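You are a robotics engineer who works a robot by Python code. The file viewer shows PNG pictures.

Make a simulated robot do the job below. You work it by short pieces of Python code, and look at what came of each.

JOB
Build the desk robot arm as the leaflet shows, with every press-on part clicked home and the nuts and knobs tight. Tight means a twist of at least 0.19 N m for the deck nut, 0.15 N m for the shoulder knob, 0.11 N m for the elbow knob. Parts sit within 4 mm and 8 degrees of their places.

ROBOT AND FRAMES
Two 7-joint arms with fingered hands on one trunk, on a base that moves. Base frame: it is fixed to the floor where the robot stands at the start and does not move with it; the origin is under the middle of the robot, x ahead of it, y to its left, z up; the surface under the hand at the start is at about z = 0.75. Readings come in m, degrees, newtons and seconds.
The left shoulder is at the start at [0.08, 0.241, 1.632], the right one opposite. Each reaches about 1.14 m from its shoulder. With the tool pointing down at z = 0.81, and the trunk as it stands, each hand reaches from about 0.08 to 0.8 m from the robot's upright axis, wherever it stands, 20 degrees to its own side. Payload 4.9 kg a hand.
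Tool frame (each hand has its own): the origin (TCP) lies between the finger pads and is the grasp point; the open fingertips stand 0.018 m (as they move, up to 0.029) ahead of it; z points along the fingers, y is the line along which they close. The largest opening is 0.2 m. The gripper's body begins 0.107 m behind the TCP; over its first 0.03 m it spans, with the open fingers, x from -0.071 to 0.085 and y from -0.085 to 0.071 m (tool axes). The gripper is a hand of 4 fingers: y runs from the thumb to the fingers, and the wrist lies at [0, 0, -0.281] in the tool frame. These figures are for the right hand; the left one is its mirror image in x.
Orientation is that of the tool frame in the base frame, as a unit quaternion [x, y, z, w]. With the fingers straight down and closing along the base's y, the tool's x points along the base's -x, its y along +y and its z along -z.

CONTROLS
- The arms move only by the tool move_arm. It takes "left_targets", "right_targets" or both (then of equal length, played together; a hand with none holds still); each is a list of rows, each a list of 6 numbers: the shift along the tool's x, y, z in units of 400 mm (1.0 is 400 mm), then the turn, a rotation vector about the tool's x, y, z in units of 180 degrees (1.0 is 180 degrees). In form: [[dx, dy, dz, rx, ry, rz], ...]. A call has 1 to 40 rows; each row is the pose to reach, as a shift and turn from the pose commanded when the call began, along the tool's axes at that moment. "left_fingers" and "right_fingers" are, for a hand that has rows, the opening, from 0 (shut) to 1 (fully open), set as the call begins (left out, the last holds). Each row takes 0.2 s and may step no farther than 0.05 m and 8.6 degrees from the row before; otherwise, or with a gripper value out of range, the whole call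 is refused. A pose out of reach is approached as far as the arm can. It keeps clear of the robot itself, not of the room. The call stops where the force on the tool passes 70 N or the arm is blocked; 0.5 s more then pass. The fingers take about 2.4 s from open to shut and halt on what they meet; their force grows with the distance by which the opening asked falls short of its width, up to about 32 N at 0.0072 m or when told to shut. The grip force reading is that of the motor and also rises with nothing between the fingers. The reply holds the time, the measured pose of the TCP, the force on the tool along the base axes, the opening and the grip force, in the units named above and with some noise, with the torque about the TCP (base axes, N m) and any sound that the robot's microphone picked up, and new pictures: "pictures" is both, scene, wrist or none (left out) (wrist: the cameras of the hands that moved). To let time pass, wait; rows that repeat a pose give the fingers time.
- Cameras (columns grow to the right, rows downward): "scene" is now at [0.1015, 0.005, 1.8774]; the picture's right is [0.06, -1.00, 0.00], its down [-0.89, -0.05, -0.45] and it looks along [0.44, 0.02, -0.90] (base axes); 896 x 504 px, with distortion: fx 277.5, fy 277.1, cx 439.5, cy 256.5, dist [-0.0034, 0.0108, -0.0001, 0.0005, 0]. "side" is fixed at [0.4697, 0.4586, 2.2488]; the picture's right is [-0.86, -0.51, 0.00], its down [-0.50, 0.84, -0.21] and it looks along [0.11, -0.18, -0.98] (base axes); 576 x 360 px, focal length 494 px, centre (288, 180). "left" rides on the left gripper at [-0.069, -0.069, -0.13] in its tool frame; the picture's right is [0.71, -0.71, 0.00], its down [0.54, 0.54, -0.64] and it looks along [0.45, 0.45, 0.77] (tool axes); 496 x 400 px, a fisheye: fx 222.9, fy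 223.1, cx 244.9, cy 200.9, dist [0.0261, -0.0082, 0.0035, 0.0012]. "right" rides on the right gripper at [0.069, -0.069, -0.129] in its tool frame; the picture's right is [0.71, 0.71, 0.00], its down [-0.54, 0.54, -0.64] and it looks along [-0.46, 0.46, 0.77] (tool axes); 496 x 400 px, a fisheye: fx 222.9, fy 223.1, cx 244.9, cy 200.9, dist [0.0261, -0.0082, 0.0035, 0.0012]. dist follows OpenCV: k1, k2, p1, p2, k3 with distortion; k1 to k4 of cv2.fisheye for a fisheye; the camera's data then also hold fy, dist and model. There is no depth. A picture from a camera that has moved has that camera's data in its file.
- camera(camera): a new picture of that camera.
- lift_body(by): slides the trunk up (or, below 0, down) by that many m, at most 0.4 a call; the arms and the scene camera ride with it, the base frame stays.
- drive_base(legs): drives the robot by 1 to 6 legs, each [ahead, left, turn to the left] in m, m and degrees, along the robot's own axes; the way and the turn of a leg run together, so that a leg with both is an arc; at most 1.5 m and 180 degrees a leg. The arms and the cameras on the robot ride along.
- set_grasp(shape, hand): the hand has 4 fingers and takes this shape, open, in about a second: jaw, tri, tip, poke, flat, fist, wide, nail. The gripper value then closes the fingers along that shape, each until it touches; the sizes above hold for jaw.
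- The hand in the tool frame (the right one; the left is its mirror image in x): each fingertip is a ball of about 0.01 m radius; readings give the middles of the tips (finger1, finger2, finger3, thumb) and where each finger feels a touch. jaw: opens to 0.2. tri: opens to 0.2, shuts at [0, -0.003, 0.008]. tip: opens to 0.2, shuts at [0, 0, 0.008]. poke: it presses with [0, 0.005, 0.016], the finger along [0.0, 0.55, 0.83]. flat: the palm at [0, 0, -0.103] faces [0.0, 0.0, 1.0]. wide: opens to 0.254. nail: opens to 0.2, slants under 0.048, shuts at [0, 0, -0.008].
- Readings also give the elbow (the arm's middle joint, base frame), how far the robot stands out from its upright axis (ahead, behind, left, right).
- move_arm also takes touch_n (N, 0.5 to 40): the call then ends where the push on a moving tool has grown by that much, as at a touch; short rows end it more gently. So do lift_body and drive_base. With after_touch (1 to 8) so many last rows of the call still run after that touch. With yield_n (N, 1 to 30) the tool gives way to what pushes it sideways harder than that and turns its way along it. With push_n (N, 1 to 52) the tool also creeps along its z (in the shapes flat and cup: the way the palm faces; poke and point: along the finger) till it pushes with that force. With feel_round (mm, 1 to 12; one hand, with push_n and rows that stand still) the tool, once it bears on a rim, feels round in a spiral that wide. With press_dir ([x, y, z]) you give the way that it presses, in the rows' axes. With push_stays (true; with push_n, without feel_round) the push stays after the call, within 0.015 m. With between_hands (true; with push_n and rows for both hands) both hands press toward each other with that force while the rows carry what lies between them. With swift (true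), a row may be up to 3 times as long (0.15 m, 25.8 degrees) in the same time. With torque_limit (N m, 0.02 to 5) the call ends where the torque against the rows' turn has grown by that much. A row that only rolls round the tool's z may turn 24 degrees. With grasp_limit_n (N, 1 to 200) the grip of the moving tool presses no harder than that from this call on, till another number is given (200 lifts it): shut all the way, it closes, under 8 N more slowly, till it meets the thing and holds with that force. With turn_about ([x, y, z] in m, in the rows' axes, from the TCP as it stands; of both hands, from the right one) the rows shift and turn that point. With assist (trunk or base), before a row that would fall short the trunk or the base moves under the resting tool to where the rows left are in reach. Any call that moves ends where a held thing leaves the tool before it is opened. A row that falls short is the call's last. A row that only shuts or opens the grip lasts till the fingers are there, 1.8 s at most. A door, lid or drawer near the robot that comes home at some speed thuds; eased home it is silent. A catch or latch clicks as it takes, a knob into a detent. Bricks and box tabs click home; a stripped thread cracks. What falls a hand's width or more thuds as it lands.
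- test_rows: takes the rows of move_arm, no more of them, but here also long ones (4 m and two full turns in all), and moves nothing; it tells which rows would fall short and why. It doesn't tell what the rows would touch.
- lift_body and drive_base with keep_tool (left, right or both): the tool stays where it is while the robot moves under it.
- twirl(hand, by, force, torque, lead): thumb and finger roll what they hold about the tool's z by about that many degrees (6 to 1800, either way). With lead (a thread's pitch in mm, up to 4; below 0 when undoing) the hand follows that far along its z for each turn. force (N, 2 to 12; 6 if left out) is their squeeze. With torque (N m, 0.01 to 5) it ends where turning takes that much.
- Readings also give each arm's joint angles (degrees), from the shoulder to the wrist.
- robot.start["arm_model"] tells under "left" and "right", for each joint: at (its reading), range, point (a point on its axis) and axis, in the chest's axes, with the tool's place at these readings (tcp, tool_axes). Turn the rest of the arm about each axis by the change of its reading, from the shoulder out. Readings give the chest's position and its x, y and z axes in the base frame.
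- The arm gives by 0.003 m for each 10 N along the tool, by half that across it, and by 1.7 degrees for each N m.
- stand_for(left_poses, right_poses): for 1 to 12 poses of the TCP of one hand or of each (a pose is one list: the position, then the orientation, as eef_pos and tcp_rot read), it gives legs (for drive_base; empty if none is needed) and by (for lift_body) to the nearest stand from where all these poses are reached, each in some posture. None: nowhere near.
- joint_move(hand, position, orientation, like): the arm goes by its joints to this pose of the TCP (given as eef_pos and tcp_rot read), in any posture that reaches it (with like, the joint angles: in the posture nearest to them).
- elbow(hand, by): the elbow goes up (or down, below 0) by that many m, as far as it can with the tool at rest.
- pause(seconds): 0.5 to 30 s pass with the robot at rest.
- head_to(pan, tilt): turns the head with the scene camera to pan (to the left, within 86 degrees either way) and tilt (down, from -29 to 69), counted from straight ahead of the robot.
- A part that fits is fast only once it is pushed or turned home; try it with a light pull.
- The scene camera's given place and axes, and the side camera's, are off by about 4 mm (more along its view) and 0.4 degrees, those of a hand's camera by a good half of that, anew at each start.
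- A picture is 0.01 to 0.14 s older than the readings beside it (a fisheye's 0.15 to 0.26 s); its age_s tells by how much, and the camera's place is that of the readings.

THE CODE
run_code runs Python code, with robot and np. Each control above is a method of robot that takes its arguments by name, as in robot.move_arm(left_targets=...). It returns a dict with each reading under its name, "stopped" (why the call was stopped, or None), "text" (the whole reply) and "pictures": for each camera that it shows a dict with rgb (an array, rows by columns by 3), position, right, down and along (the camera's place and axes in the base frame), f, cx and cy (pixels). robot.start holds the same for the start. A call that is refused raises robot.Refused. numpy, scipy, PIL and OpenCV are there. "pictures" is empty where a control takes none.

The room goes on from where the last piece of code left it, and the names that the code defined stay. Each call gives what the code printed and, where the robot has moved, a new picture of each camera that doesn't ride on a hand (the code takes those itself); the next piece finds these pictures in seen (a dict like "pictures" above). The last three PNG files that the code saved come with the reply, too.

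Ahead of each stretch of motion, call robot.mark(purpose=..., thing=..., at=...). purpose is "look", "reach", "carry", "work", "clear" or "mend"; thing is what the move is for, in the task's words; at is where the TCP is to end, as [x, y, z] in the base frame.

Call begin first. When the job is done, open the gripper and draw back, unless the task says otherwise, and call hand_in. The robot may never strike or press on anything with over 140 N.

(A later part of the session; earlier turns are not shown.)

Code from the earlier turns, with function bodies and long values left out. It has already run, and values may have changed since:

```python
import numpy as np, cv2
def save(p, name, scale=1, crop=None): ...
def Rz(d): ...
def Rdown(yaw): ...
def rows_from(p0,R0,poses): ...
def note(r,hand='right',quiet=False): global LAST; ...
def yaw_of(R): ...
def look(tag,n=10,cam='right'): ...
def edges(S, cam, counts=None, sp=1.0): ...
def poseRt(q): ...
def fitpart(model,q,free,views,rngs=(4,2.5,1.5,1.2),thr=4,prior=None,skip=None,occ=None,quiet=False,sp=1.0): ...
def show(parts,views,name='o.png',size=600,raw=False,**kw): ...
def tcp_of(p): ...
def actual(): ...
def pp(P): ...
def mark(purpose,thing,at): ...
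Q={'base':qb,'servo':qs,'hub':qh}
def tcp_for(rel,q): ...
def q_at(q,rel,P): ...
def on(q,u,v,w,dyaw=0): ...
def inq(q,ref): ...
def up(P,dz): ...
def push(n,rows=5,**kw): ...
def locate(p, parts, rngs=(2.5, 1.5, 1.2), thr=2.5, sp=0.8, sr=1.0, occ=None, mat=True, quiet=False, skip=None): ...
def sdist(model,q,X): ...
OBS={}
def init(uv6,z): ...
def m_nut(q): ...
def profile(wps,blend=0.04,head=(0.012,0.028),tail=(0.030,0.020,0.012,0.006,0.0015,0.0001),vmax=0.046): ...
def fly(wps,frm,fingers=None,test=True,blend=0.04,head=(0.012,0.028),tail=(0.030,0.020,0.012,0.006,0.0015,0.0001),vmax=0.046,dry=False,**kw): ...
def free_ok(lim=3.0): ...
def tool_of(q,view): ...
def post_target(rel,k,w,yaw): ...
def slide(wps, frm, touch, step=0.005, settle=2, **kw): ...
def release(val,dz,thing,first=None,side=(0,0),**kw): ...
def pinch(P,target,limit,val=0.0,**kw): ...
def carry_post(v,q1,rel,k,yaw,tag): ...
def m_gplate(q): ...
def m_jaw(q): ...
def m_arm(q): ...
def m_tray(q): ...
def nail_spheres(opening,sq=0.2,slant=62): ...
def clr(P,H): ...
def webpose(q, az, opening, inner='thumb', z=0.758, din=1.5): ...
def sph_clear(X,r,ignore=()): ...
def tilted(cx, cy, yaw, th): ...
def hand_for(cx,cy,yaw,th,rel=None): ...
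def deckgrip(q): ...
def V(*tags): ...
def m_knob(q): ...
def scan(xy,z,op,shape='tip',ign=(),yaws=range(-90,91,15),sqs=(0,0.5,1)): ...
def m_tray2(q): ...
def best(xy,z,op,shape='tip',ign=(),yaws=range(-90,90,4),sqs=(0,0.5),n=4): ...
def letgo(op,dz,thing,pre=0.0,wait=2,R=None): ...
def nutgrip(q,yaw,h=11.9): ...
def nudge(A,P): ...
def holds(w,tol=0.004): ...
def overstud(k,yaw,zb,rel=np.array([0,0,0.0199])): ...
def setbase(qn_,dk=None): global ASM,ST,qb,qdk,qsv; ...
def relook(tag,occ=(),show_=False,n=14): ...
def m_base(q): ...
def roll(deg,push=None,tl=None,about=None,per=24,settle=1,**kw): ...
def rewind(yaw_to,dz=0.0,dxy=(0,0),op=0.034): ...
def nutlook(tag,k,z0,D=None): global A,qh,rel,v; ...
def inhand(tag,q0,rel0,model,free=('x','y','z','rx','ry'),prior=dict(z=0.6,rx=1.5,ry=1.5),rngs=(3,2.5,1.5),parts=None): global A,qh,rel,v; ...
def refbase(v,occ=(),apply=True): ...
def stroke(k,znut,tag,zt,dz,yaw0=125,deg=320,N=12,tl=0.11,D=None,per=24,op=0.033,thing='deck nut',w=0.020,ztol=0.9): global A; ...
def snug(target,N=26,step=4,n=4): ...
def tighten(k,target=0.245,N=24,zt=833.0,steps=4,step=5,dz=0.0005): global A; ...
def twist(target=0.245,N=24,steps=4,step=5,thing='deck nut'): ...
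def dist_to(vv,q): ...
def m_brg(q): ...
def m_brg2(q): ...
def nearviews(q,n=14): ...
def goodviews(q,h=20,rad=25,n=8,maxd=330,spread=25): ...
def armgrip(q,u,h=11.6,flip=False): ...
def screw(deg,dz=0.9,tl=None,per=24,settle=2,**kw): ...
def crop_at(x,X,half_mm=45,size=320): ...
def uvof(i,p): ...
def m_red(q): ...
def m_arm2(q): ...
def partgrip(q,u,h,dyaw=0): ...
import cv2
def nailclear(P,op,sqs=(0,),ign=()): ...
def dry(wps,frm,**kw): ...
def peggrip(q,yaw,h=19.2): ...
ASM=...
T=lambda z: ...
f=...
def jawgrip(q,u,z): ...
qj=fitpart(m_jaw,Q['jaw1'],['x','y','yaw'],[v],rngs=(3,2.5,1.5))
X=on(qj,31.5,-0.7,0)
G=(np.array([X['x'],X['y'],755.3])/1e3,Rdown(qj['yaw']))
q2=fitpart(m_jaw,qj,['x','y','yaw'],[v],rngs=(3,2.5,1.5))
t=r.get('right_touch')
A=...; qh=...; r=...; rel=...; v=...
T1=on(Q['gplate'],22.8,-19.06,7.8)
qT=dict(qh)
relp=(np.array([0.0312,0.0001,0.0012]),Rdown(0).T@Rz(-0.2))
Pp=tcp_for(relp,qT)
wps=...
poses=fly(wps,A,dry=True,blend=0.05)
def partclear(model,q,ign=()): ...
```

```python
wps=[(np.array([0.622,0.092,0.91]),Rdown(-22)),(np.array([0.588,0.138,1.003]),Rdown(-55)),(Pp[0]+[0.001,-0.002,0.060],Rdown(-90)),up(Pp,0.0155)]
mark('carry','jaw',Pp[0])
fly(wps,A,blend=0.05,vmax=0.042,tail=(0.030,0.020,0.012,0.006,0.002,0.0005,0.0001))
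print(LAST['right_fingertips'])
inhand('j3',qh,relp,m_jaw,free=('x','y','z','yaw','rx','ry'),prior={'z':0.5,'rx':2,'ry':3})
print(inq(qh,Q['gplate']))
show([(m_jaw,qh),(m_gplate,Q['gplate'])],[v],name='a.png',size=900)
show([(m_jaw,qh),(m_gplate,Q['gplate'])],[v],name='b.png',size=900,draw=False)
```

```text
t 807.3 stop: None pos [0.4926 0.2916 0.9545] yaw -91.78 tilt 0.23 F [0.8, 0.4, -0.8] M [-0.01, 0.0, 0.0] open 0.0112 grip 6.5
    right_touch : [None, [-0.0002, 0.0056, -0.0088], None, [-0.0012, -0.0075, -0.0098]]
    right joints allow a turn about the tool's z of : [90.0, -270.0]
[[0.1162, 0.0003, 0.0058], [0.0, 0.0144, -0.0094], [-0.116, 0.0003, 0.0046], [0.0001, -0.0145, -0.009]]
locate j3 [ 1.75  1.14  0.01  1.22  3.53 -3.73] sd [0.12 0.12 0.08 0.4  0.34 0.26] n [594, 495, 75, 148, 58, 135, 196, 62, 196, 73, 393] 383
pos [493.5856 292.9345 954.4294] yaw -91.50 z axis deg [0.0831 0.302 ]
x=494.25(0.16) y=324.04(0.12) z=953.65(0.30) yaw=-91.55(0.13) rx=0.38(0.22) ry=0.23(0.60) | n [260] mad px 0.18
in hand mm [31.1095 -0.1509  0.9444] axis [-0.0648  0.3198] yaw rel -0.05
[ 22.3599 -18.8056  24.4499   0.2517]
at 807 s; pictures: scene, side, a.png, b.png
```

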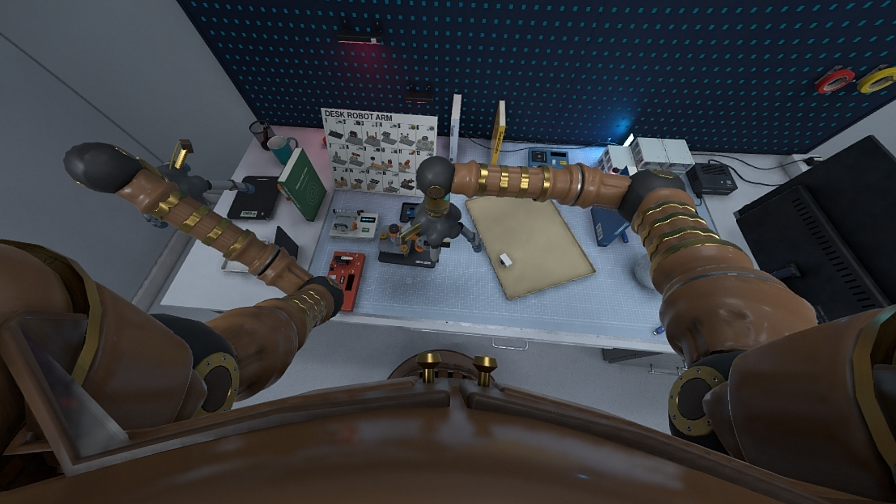

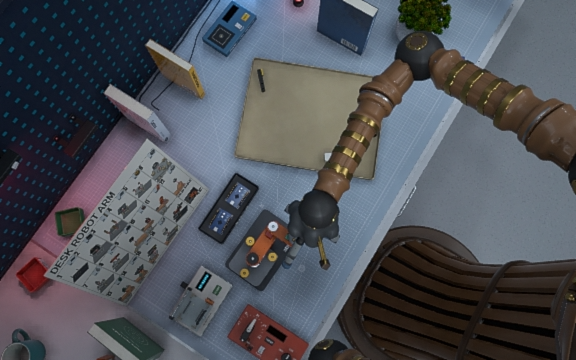

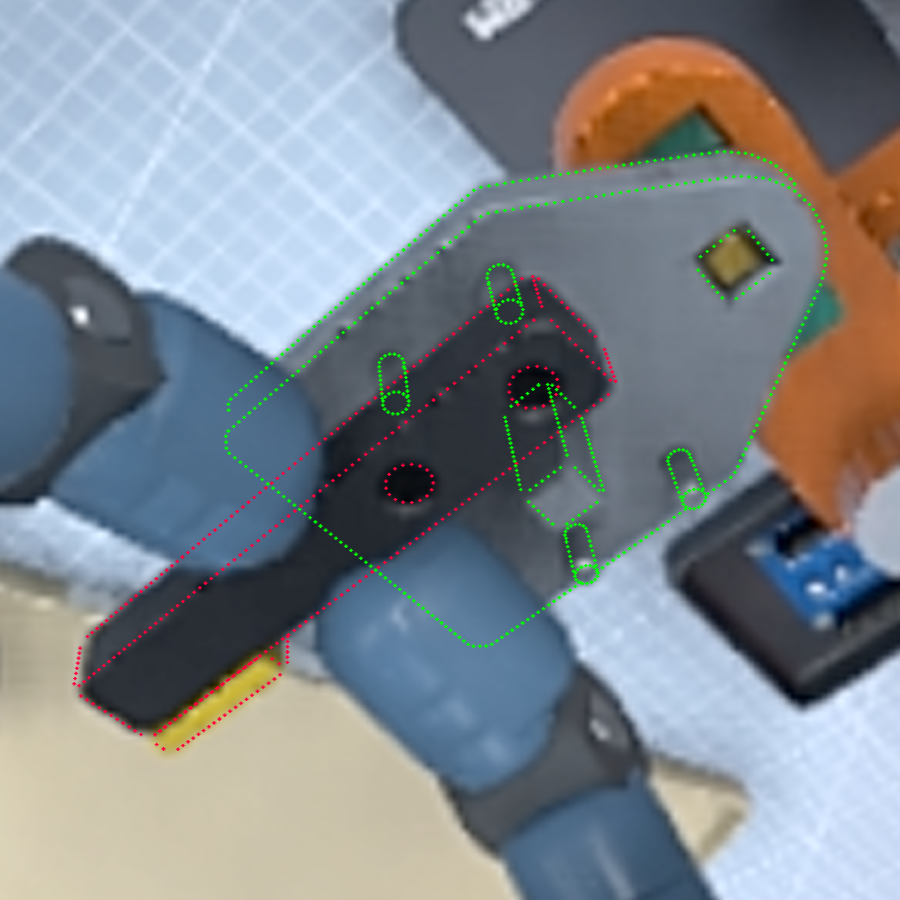

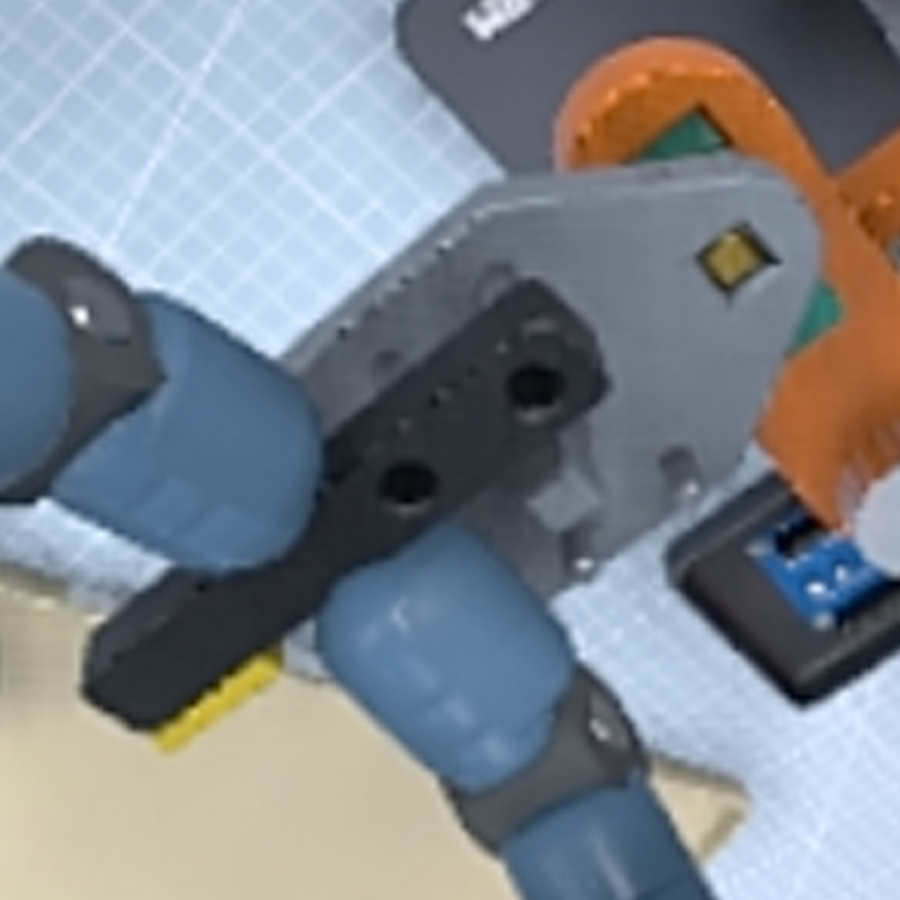

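```python
qg=fitpart(m_gplate,Q['gplate'],['x','y','yaw'],[v],rngs=(2.5,1.5,1.2),occ=[(m_jaw,qh)]); print(inq(qh,qg))
qT=dict(qh); qT.update(on(qg,22.8,-19.06,7.8))
rel=(np.array([0.03115,-0.0001,0.0011]),rel[1])
Pp=tcp_for(rel,qT); print(pp(Pp),pp(A))
mark('work','jaw',Pp[0])
slide([up(Pp,0.0115),up(Pp,-0.0015)],A,4.0,step=0.004)
print(LAST['right_fingertips'])
inhand('j4',qh,rel,m_jaw,free=('x','y','z','yaw','rx','ry'),prior={'z':1.0,'rx':2,'ry':3})
print(inq(qh,qg))
show([(m_jaw,qh),(m_gplate,qg)],[v],name='a.png',size=800)
```

```text
x=513.29(0.07) y=345.79(0.05) yaw=268.76(0.11) | n [388] mad px 0.31
[ 22.1498 -18.5647  24.4499  -0.3095]
pos [493.1886 292.2585 938.1358] yaw -91.19 z axis deg [ 0.3183 -0.0715]
pos [493.5856 292.9345 954.4294] yaw -91.50 z axis deg [0.0831 0.302 ]
None None
t 809.2 stop: None pos [0.4926 0.2932 0.9366] yaw -91.30 tilt 0.51 F [0.1, 0.1, 0.3] M [-0.01, -0.01, 0.01] open 0.0112 grip 5.6
    right_touch : [None, [0.0006, 0.0074, -0.007], None, [0.0003, -0.007, -0.0092]]
    right joints allow a turn about the tool's z of : [90.0, -270.0]
[[0.1162, 0.0003, 0.0058], [0.0, 0.0144, -0.0094], [-0.116, 0.0003, 0.0046], [-0.0003, -0.0142, -0.0092]]
locate j4 [ 1.45  0.23 -0.51  2.62 -1.3   1.08] sd [0.1  0.09 0.08 0.33 0.24 0.2 ] n [607, 414, 135, 150, 110, 134, 165, 49, 200, 72, 374] 495
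pos [492.9092 291.8806 936.8478] yaw -91.21 z axis deg [-0.0257 -0.312 ]
x=493.97(0.23) y=323.09(0.13) z=935.68(0.38) yaw=-92.58(0.19) rx=0.06(0.26) ry=4.82(0.43) | n [268] mad px 0.18
in hand mm [31.2333  0.4028  0.998 ] axis [-0.2655  4.7953] yaw rel -1.37
[ 23.1049 -18.8268   6.4793  -1.3407]
at 809 s; pictures: scene, side, a.png
```

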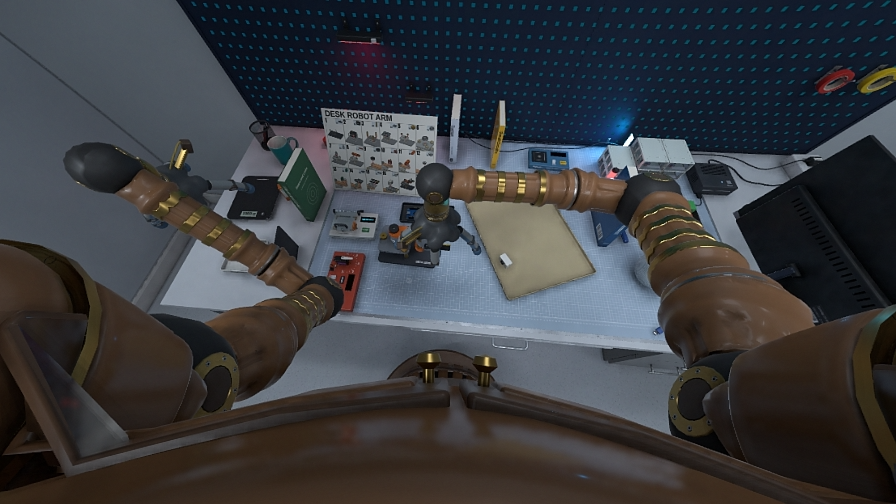

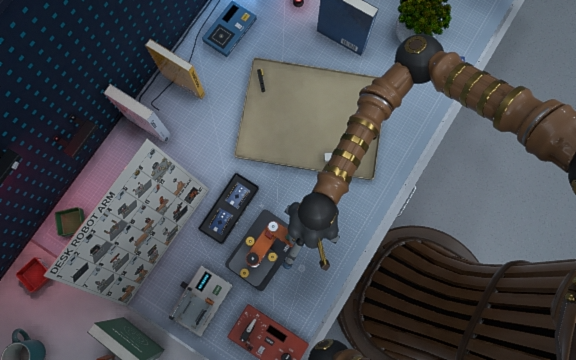

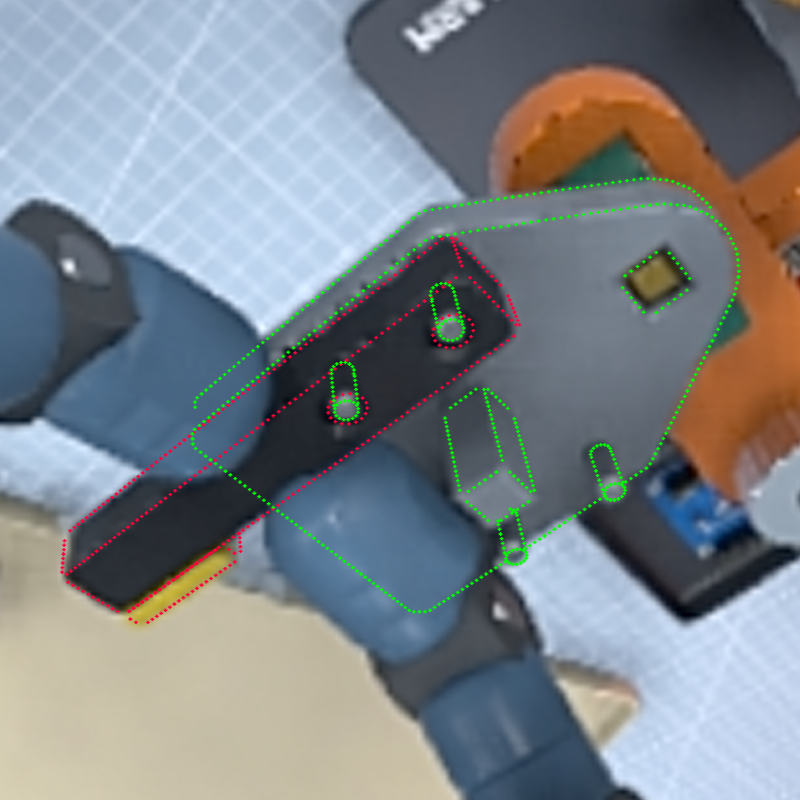

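```python
show([(m_jaw,qh),(m_gplate,qg)],[v],name='b.png',size=800,draw=False)
mark('work','jaw',up(A,-0.002)[0])
push(6,rows=4)
print(LAST['right_fingertips'])
inhand('j5',qh,rel,m_jaw,free=('x','y','z','yaw','rx','ry'),prior={'z':1.0,'rx':2,'ry':3})
print(inq(qh,qg))
show([(m_jaw,qh),(m_gplate,qg)],[v],name='a.png',size=800,draw=False)
```

```text
t 810.2 stop: None pos [0.4932 0.2926 0.9367] yaw -91.13 tilt 0.36 F [0.3, 0.6, 4.6] M [0.04, -0.02, 0.02] open 0.0117 grip 6.0
    left_mean force : [0.22, -0.21, -0.1]
    right_mean force : [0.89, 0.14, 3.79]
    right_touch : [None, [-0.0002, 0.0095, -0.0061], None, [0.0008, -0.0067, -0.0086]]
    right joints allow a turn about the tool's z of : [100.0, -270.0]
[]
pos [492.1909 291.192  934.6665] yaw -91.14 z axis deg [ 0.2143 -0.3305]
[[0.1162, 0.0003, 0.0058], [0.0, 0.0144, -0.0094], [-0.116, 0.0003, 0.0046], [-0.0003, -0.0142, -0.0092]]
locate j5 [ 1.52  0.26  1.2   2.28 -1.44  0.45] sd [0.1  0.09 0.08 0.33 0.24 0.21] n [616, 414, 133, 145, 113, 137, 165, 53, 199, 68, 391] 499
pos [493.3364 291.5077 935.6405] yaw -91.21 z axis deg [ 0.0905 -0.268 ]
x=494.52(0.22) y=322.55(0.14) z=934.10(0.38) yaw=-92.61(0.18) rx=-0.93(0.26) ry=4.24(0.45) | n [270] mad px 0.20
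in hand mm [31.0714  0.5259  1.3993] axis [0.7524 4.3141] yaw rel -1.40
[ 23.6313 -18.2641   4.8978  -1.3668]
at 810 s; pictures: scene, side, b.png, a.png
```

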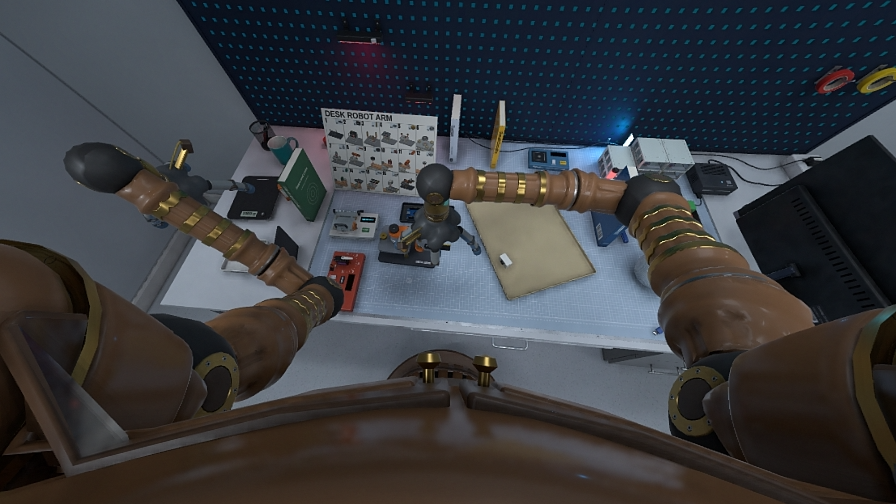

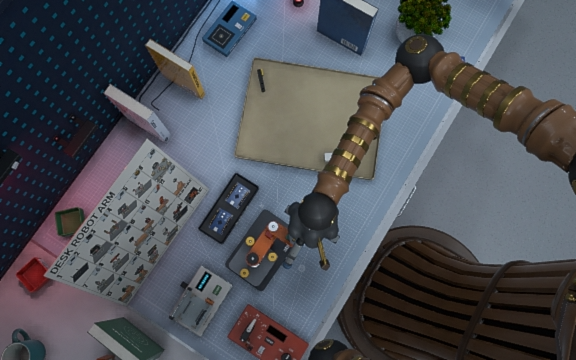

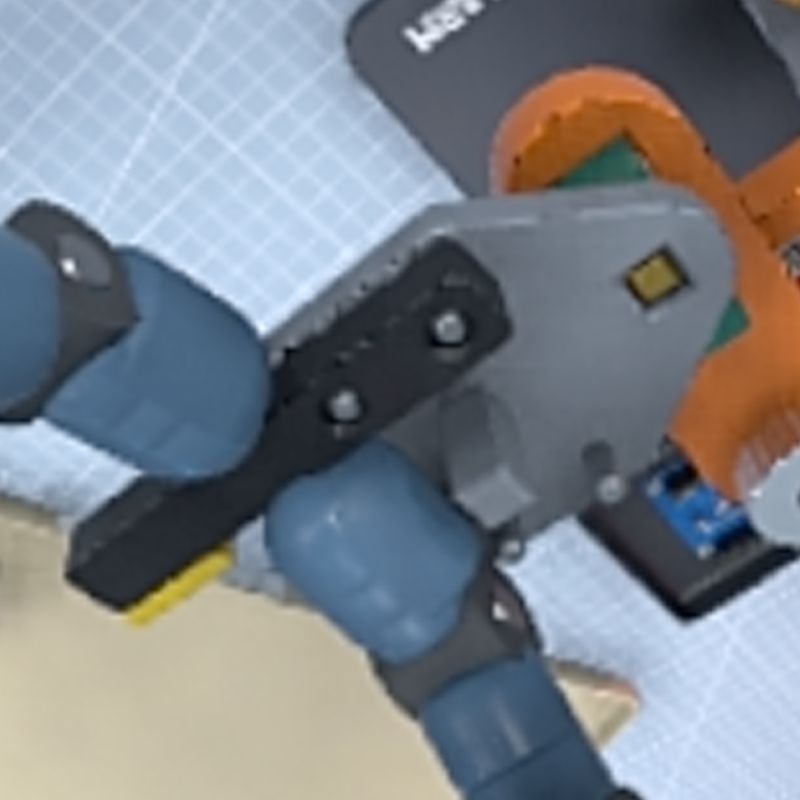

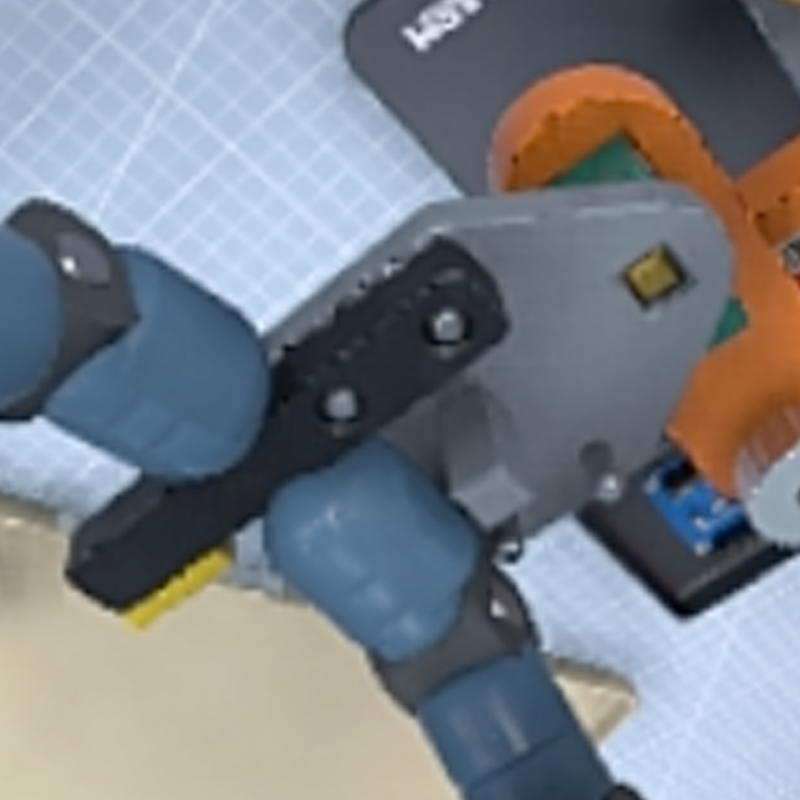

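```python
mark('work','jaw',up(A,-0.001)[0])
push(10,rows=4)
print(LAST['right_fingertips'])
inhand('j6',qh,rel,m_jaw,free=('x','y','z','yaw','rx','ry'),prior={'z':1.0,'rx':2,'ry':3})
print(inq(qh,qg))
show([(m_jaw,qh),(m_gplate,qg)],[v],name='a.png',size=800,draw=False)
```

```text
t 811.2 stop: None pos [0.4924 0.2924 0.9345] yaw -91.13 tilt 0.36 F [0.3, 0.4, 9.3] M [0.01, -0.07, -0.01] open 0.0125 grip 6.1
    left_mean force : [0.12, 0.07, 0.33]
    right_mean force : [1.09, 0.26, 8.12]
    right_touch : [None, [0.0, 0.0101, -0.005], None, [0.0015, -0.0073, -0.0057]]
    right joints allow a turn about the tool's z of : [100.0, -270.0]
[]
pos [492.0884 292.0401 934.5385] yaw -91.10 z axis deg [ 0.1949 -0.3267]
[[0.1162, 0.0003, 0.0058], [-0.0001, 0.0141, -0.0094], [-0.116, 0.0003, 0.0046], [-0.0003, -0.0142, -0.0092]]
locate j6 [ 1.38 -0.54  0.96  1.82 -1.12  1.64] sd [0.1  0.09 0.08 0.35 0.24 0.23] n [609, 412, 133, 143, 113, 132, 166, 53, 198, 73, 384] 496
pos [493.1846 291.5563 935.3169] yaw -91.22 z axis deg [ 0.1315 -0.2429]
x=494.96(0.22) y=322.48(0.14) z=933.40(0.38) yaw=-93.00(0.18) rx=-1.54(0.27) ry=3.49(0.45) | n [274] mad px 0.18
in hand mm [30.9641  1.1116  1.792 ] axis [1.3775 3.5901] yaw rel -1.79
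[ 23.694  -17.8254   4.1978  -1.7633]
at 811 s; pictures: scene, side, a.png
```

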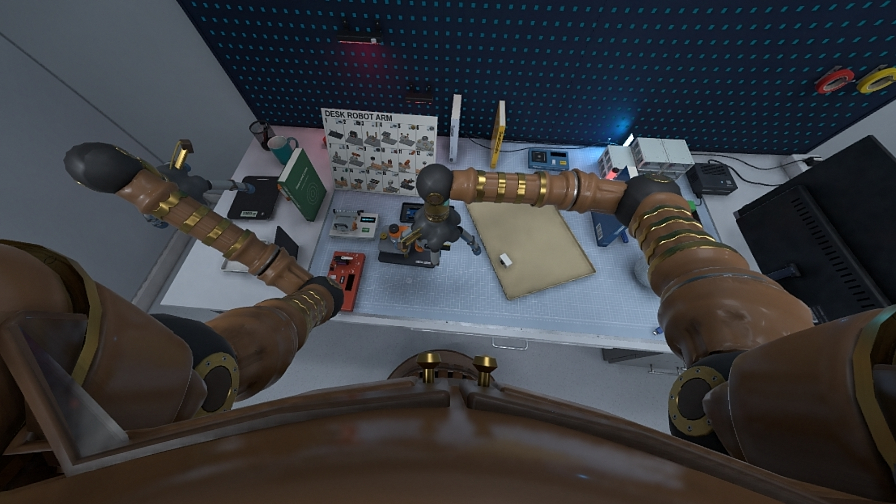

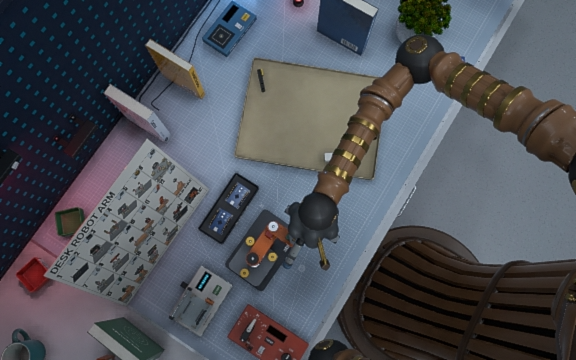

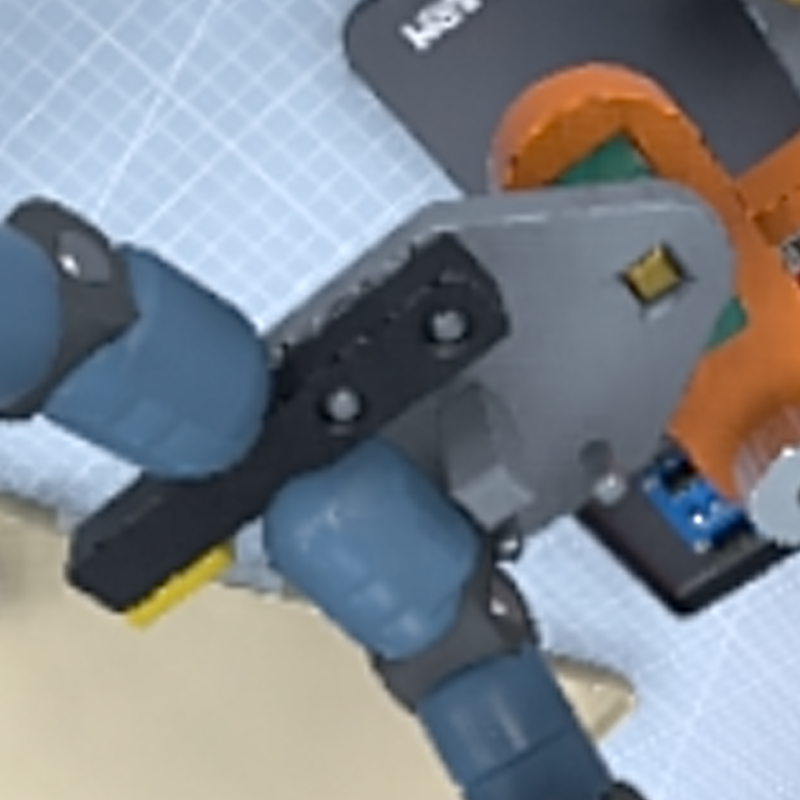

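```python
qg=dict(Q['gplate']); qg.update(x=513.5,y=345.8,yaw=268.5)
def plateP(u,vv,z,yaw=None):
    X=on(qg,u,vv,0); return (np.array([X['x'],X['y'],z])/1e3,Rdown(qg['yaw']-360 if yaw is None else yaw))
qj1=dict(Q['jaw1']); qj1.update(on(qg,22.8,-19.06,7.3)); OBS['jaw1']=(m_jaw,qj1)
P0=up(A,0.002)
wps=[plateP(54,-18.5,953),plateP(49,0,955),plateP(31.7,0,952)]
poses=[P0,P0]+profile([P0]+wps,blend=0.008,head=(0.004,0.008),tail=(0.008,0.004,0.001,0.0001),vmax=0.012)
print(len(poses),[nailclear(P,0.022,sqs=(0.5,))[0][0] for P in poses])
mark('work','jaw',plateP(31.7,0,946)[0])
r=robot.move_arm(right_targets=rows_from(A[0],A[1],poses),right_fingers=0.11); note(r); print(r['right_fingertips'])
v=look('j7',12); locate(v,ASM,occ=[(m_jaw,qj1)]); A=tcp_of(v); print(pp(A)); print(inq(dict(x=A[0][0]*1e3,y=A[0][1]*1e3,z=A[0][2]*1e3,yaw=yaw_of(A[1])),qg))
qq=fitpart(m_jaw,qj1,['x','y','z','yaw','rx','ry'],[v],rngs=(3,2.5,1.5),prior={'z':1.0,'rx':2,'ry':3}); print(inq(qq,qg))
show([(m_jaw,qq),(m_gplate,qg)],[v],name='a.png',size=800,draw=False)
```

```text
10 [(-2.1, 'gplate', 2), (-2.1, 'gplate', 2), (1.8, 'gplate', 2), (7.1, 'jaw1', 4), (6.4, 'jaw1', 4), (5.7, 'gplate', 2), (4.6, 'gplate', 4), (4.0, 'jaw1', 4), (3.8, 'jaw1', 4), (3.8, 'jaw1', 4)]
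t 813.4 stop: None pos [0.5108 0.3137 0.9466] yaw -91.13 tilt 0.51 F [-1.0, -0.2, -0.1] M [-0.01, -0.01, 0.01] open 0.0227 grip 0.1
    right joints allow a turn about the tool's z of : [90.0, -270.0]
[[0.1462, -0.0007, -0.0135], [0.0005, 0.0203, -0.0083], [-0.1461, 0.0005, -0.0136], [-0.0006, -0.0215, -0.0078]]
locate j7 [ 2.65 -2.05  0.68  0.76 -1.22  0.32] sd [0.12 0.09 0.08 0.36 0.31 0.22] n [599, 535, 153, 150, 183, 124, 324, 101, 286, 73, 292] 440
pos [512.2193 313.5108 948.2993] yaw -91.19 z axis deg [ 0.0586 -0.3589]
None
[32.3116 -0.435  19.0993  0.3072]
x=492.86(0.25) y=323.88(0.29) z=937.20(0.71) yaw=269.94(0.14) rx=0.13(0.43) ry=-4.47(0.99) | n [163] mad px 0.28
[ 22.4491 -20.0546   8.0019   1.4396]
at 813 s; pictures: scene, side, a.png
```

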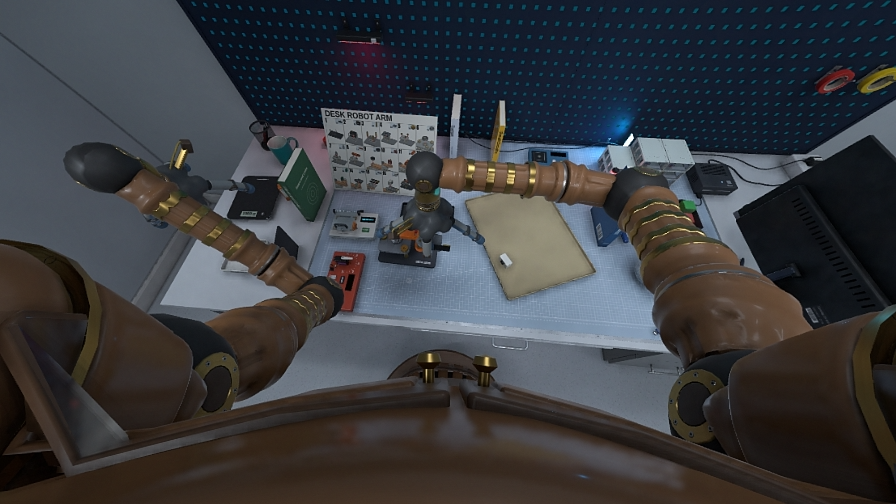

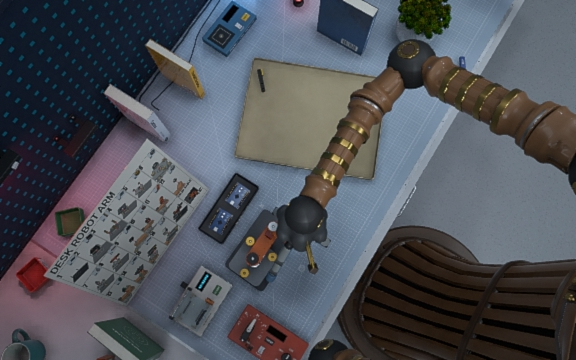

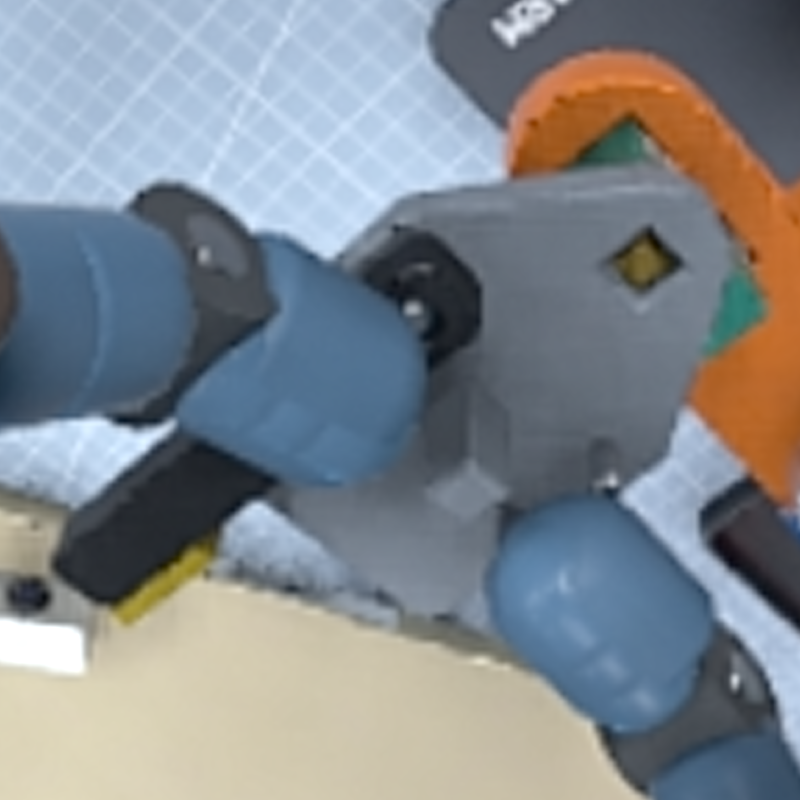

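```python
mark('work','jaw',up(A,-0.003)[0])
push(10,rows=5)
print(LAST['right_fingertips'])
v=look('j8',12); locate(v,ASM,occ=[(m_jaw,qj1)]); A=tcp_of(v); print(pp(A))
qq=fitpart(m_jaw,qj1,['x','y','z','yaw','rx','ry'],[v],rngs=(3,2.5,1.5),prior={'z':1.0,'rx':2,'ry':3}); print(inq(qq,qg))
show([(m_jaw,qq),(m_gplate,qg)],[v],name='a.png',size=800,draw=False)
```

```text
t 814.6 stop: None pos [0.5101 0.3139 0.9451] yaw -91.13 tilt 0.34 F [-3.1, -0.3, 10.9] M [0.05, 0.19, 0.02] open 0.023 grip 0.1
    left_mean force : [-0.01, 0.19, 0.1]
    right_mean force : [-1.77, -0.71, 7.4]
    right_touch : [None, None, None, [-0.0002, -0.0188, -0.001]]
    right joints allow a turn about the tool's z of : [100.0, -270.0]
[]
pos [508.5059 313.676  944.4074] yaw -91.14 z axis deg [-0.1739 -0.3325]
[[0.1462, -0.0007, -0.0135], [0.0005, 0.0203, -0.0083], [-0.1461, 0.0005, -0.0136], [0.0004, -0.0186, -0.01]]
locate j8 [2.2  0.31 0.71 1.27 0.41 0.16] sd [0.12 0.09 0.08 0.36 0.29 0.23] n [619, 540, 154, 153, 179, 126, 324, 101, 289, 76, 264] 445
pos [510.6444 314.157  944.988 ] yaw -91.14 z axis deg [-0.207  -0.2633]
None
x=492.61(0.39) y=325.59(0.49) z=941.92(1.10) yaw=269.43(0.13) rx=2.69(0.57) ry=-13.33(0.88) | n [175] mad px 0.40
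[ 20.7453 -20.3577  12.7171   0.932 ]
at 815 s; pictures: scene, side, a.png
```

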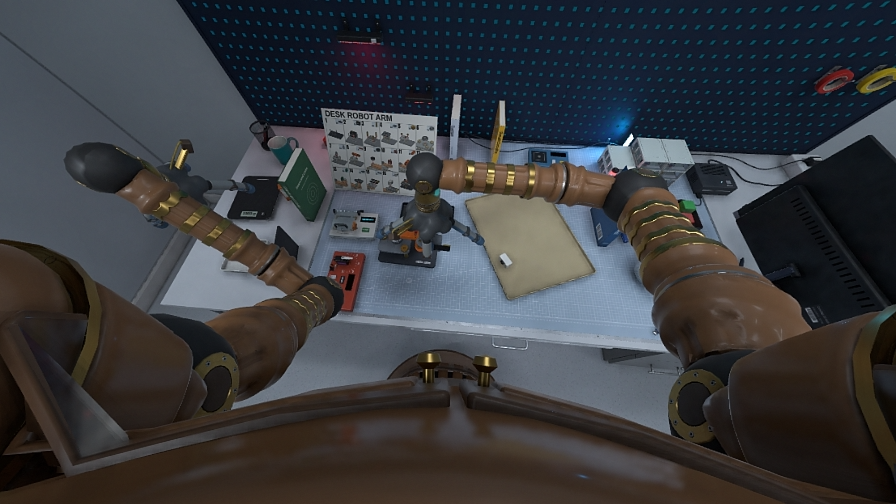

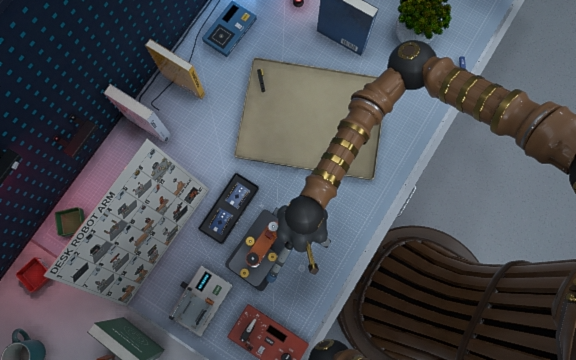

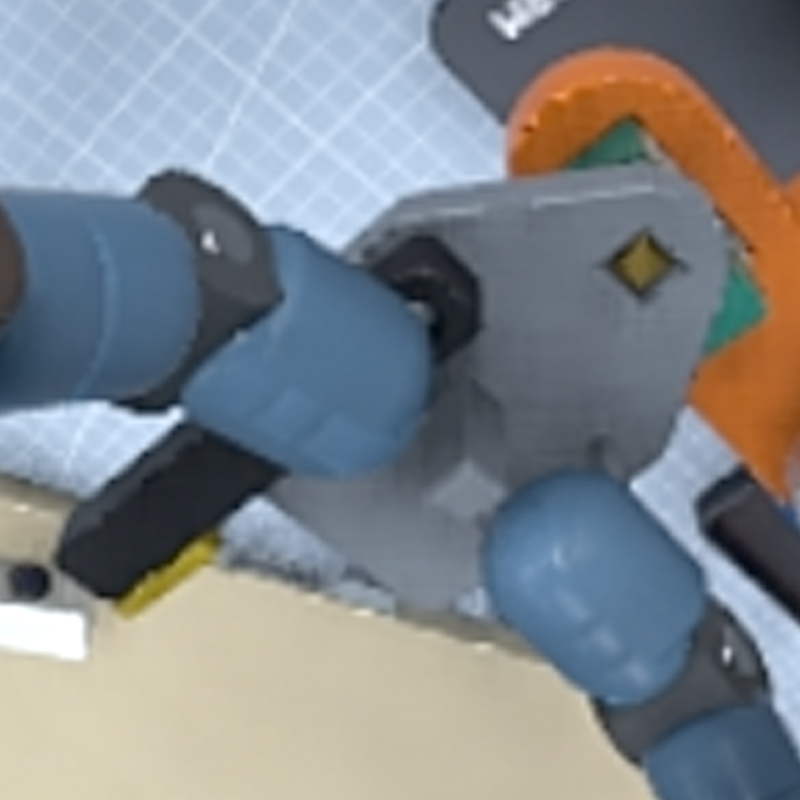

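```python
mark('work','jaw',up(A,-0.002)[0])
push(17,rows=5)
print(LAST['right_fingertips'])
v=look('j9',12); locate(v,ASM,occ=[(m_jaw,qj1)]); A=tcp_of(v); print(pp(A))
show([(m_jaw,qj1),(m_gplate,qg)],[v],name='a.png',size=800,draw=False)
```

```text
t 815.9 stop: None pos [0.5106 0.3151 0.9459] yaw -91.38 tilt 0.26 F [-1.9, -1.1, 17.2] M [0.04, 0.28, 0.07] open 0.022 grip 0.0
    left_mean force : [0.03, 0.13, 0.11]
    right_mean force : [-2.7, -1.61, 16.3]
    right_touch : [None, None, None, [0.0019, -0.0183, -0.0007]]
    right joints allow a turn about the tool's z of : [100.0, -270.0]
[]
pos [510.0528 313.2272 944.8834] yaw -91.47 z axis deg [-0.2823 -0.0926]
[[0.1462, -0.0007, -0.0135], [0.0005, 0.0203, -0.0083], [-0.1461, 0.0005, -0.0136], [0.0002, -0.0198, -0.0096]]
locate j9 [ 0.91  0.45  0.49  1.82  0.31 -0.38] sd [0.12 0.1  0.08 0.36 0.3  0.23] n [604, 537, 153, 153, 180, 124, 322, 99, 287, 77, 262] 447
pos [510.8355 313.8851 945.1985] yaw -91.44 z axis deg [-0.3545 -0.0171]
None
at 816 s; pictures: scene, side, a.png
```

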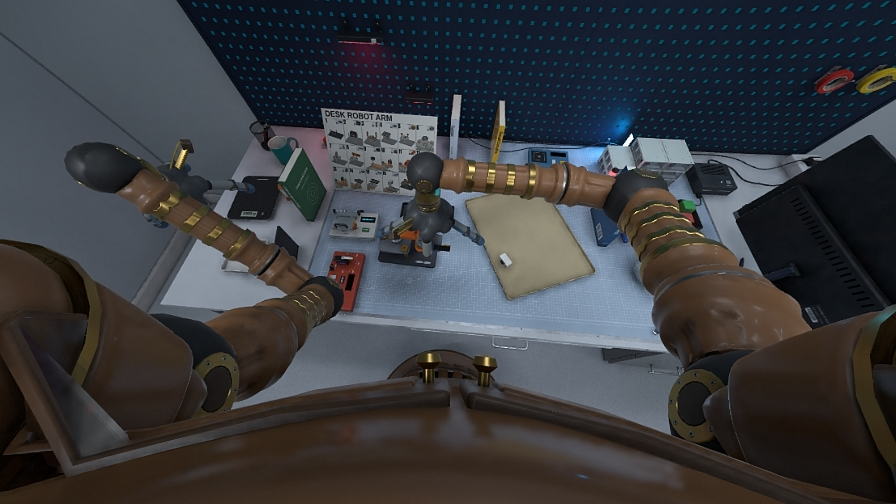

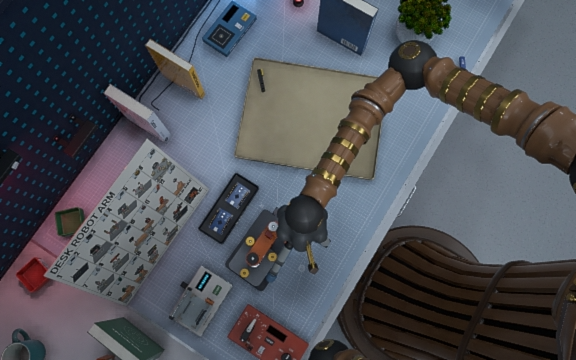

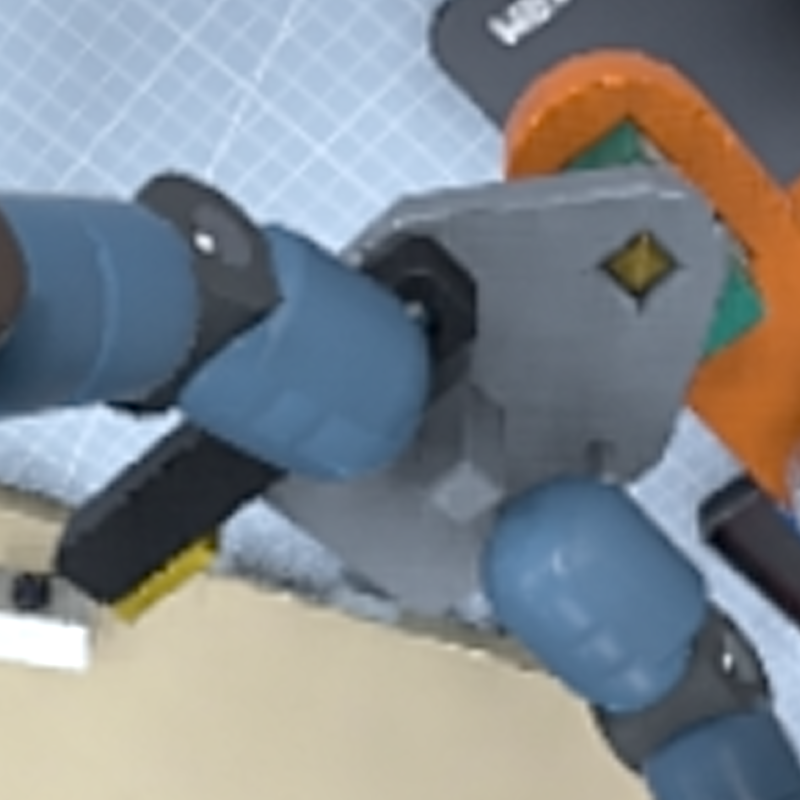

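```python
for t in ['hub3','hub4','hub5','hub6','long2','long3','long4','long5','red5','red6','red7','red8','red9','short6','short7','short8','short9','gr3','gr4','gr5','gr6','gp4','gp5','gp6','j3','j4','j5','j6','j7','j8','j9']:
    w=V(t)[0]; r=w['read']; print(t,r['t'],np.round(tcp_of(w)[0]*1e3,1),r['right_eef_pos'][2],r['right_force'],r['right_opening'],r.get('heard'),r['stopped'])
ims=[]
for t in ['j3','j4','j5','j6','j7','j9']:
    w=V(t)[0]; X=on(qg,31,-14,14); ims.append(crop_at(w,np.array([X['x'],X['y'],X['z']])/1e3,half_mm=26,size=500))
print([type(i) for i in ims], ims[0].dtype, ims[0].max())
f=lambda a:np.clip((np.asarray(a,float)/255)**0.7*255*1.25,0,255)
save(np.vstack([np.hstack([f(i) for i in ims[:3]]),np.hstack([f(i) for i in ims[3:]])]),'a.png')
```

```text
hub3 526.2 [585.4 442.5 851.9] 0.8517 [0.1, 0.4, 0.1] 0.0333 None stopped in row 10 (right hand): the force on the tool changed by as much as was asked; the commanded pose now lies on the row's line, as far along as the tool got
hub4 527.6 [585.5 442.6 850.7] 0.8512 [-2.3, -2.5, 17.6] 0.0345 snap None
hub5 529.4 [585.3 442.4 851.9] 0.8519 [1.2, -2.6, -8.0] 0.0338 None None
hub6 531.3 [584.4 442.8 910.9] 0.912 [0.4, 0.5, -0.7] 0.0567 None None
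long2 543.9 [581.8 396.6 899.4] 0.8988 [-0.5, -0.2, -0.5] 0.0368 None None
long3 546.5 [583.3 395.4 874.4] 0.8743 [-0.3, 0.9, 2.1] 0.0368 None stopped in row 9 (right hand): the force on the tool changed by as much as was asked; the commanded pose now lies on the row's line, as far along as the tool got
long4 550.7 [585.  442.5 898.1] 0.899 [-0.4, 0.3, 0.3] 0.0158 None None
long5 552.8 [585.6 442.4 887.3] 0.8867 [-2.6, -0.3, 17.4] 0.0163 snap None
red5 641.8 [578.6 351.5 903.8] 0.905 [1.5, -0.1, -0.2] 0.0232 None stopped in row 5 (right hand): the force on the tool changed by as much as was asked; the commanded pose now lies on the row's line, as far along as the tool got
red6 643.2 [579.7 351.  902.7] 0.903 [-0.1, 1.1, -1.5] 0.0232 None stopped in row 5 (right hand): the force on the tool changed by as much as was asked; the commanded pose now lies on the row's line, as far along as the tool got
red7 645.1 [579.2 351.  891.1] 0.8913 [0.3, 0.5, 0.1] 0.0232 None stopped in row 5 (right hand): the force on the tool changed by as much as was asked; the commanded pose now lies on the row's line, as far along as the tool got
red8 646.5 [579.5 351.2 890.3] 0.8909 [-0.8, -0.5, 17.6] 0.0232 snap None
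red9 648.5 [578.6 352.2 944.4] 0.9472 [0.2, 0.4, 0.3] 0.0591 None None
short6 668.6 [570.8 342.5 916.2] 0.9138 [-1.0, -1.0, 5.4] 0.0298 snap None
short7 668.6 [570.8 342.5 916.2] 0.9138 [-1.0, -1.0, 5.4] 0.0298 snap None
short8 669.4 [570.7 342.2 914.8] 0.9141 [-0.9, -1.5, 8.8] 0.0309 None None
short9 671.3 [570.9 341.1 945.9] 0.9455 [-0.1, 0.7, 0.1] 0.0448 None None
gr3 765.1 [519.9 349.8 943.6] 0.9443 [0.8, 0.8, -0.6] 0.012 None None
gr4 766.7 [520.4 350.7 937.8] 0.9376 [-0.1, 0.0, 1.7] 0.0125 None stopped in row 5 (right hand): the force on the tool changed by as much as was asked; the commanded pose now lies on the row's line, as far along as the tool got
gr5 768.8 [519.9 351.6 928.8] 0.9294 [0.9, 0.4, 2.4] 0.0123 snap stopped in row 7 (right hand): the force on the tool changed by as much as was asked; the commanded pose now lies on the row's line, as far along as the tool got
gr6 771.5 [519.2 351.1 962.5] 0.9626 [-0.9, 0.0, 0.2] 0.0347 None None
gp4 787.5 [511.4 312.9 963.9] 0.9634 [-0.6, 0.0, -0.2] 0.0052 None None
gp5 789.3 [512.1 314.  955.4] 0.9568 [1.2, 0.5, -6.0] 0.0046 snap stopped in row 7 (right hand): the force on the tool changed by as much as was asked; the commanded pose now lies on the row's line, as far along as the tool got
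gp6 791.4 [513.1 313.7 989.3] 0.9888 [-0.1, 0.6, -0.3] 0.0231 None None
j3 807.3 [493.6 292.9 954.4] 0.9545 [0.8, 0.4, -0.8] 0.0112 None None
j4 809.2 [492.9 291.9 936.8] 0.9366 [0.1, 0.1, 0.3] 0.0112 None None
j5 810.2 [493.3 291.5 935.6] 0.9367 [0.3, 0.6, 4.6] 0.0117 None None
j6 811.2 [493.2 291.6 935.3] 0.9345 [0.3, 0.4, 9.3] 0.0125 None None
j7 813.4 [512.2 313.5 948.3] 0.9466 [-1.0, -0.2, -0.1] 0.0227 None None
j8 814.6 [510.6 314.2 945. ] 0.9451 [-3.1, -0.3, 10.9] 0.023 None None
j9 815.9 [510.8 313.9 945.2] 0.9459 [-1.9, -1.1, 17.2] 0.022 None None
Traceback (most recent call last):
  File "code318", line 6, in <module>
    print([type(i) for i in ims], ims[0].dtype, ims[0].max())
                                  ^^^^^^^^^^^^
AttributeError: 'tuple' object has no attribute 'dtype'
at 816 s; pictures: none, as the robot has not moved
```

```python
f=lambda a:np.clip((np.clip(np.asarray(a,float),0,255)/255)**0.7*255*1.25,0,255)
ims=[i[0] for i in ims]
save(np.vstack([np.hstack([f(i) for i in ims[:3]]),np.hstack([f(i) for i in ims[3:]])]),'a.png')
w=V('leaf')[0]; im=np.clip(w['rgb']*1.6,0,255).astype(np.float32)
a=im[5:100,255:460][::-1,::-1]; a2=im[95:250,125:400][::-1,::-1]
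save(cv2.resize(a,None,fx=8,fy=8,interpolation=cv2.INTER_LANCZOS4),'b.png')
save(cv2.resize(a2,None,fx=6,fy=6,interpolation=cv2.INTER_LANCZOS4),'c.png')
```

```text
at 816 s; pictures: a.png, b.png, c.png
```

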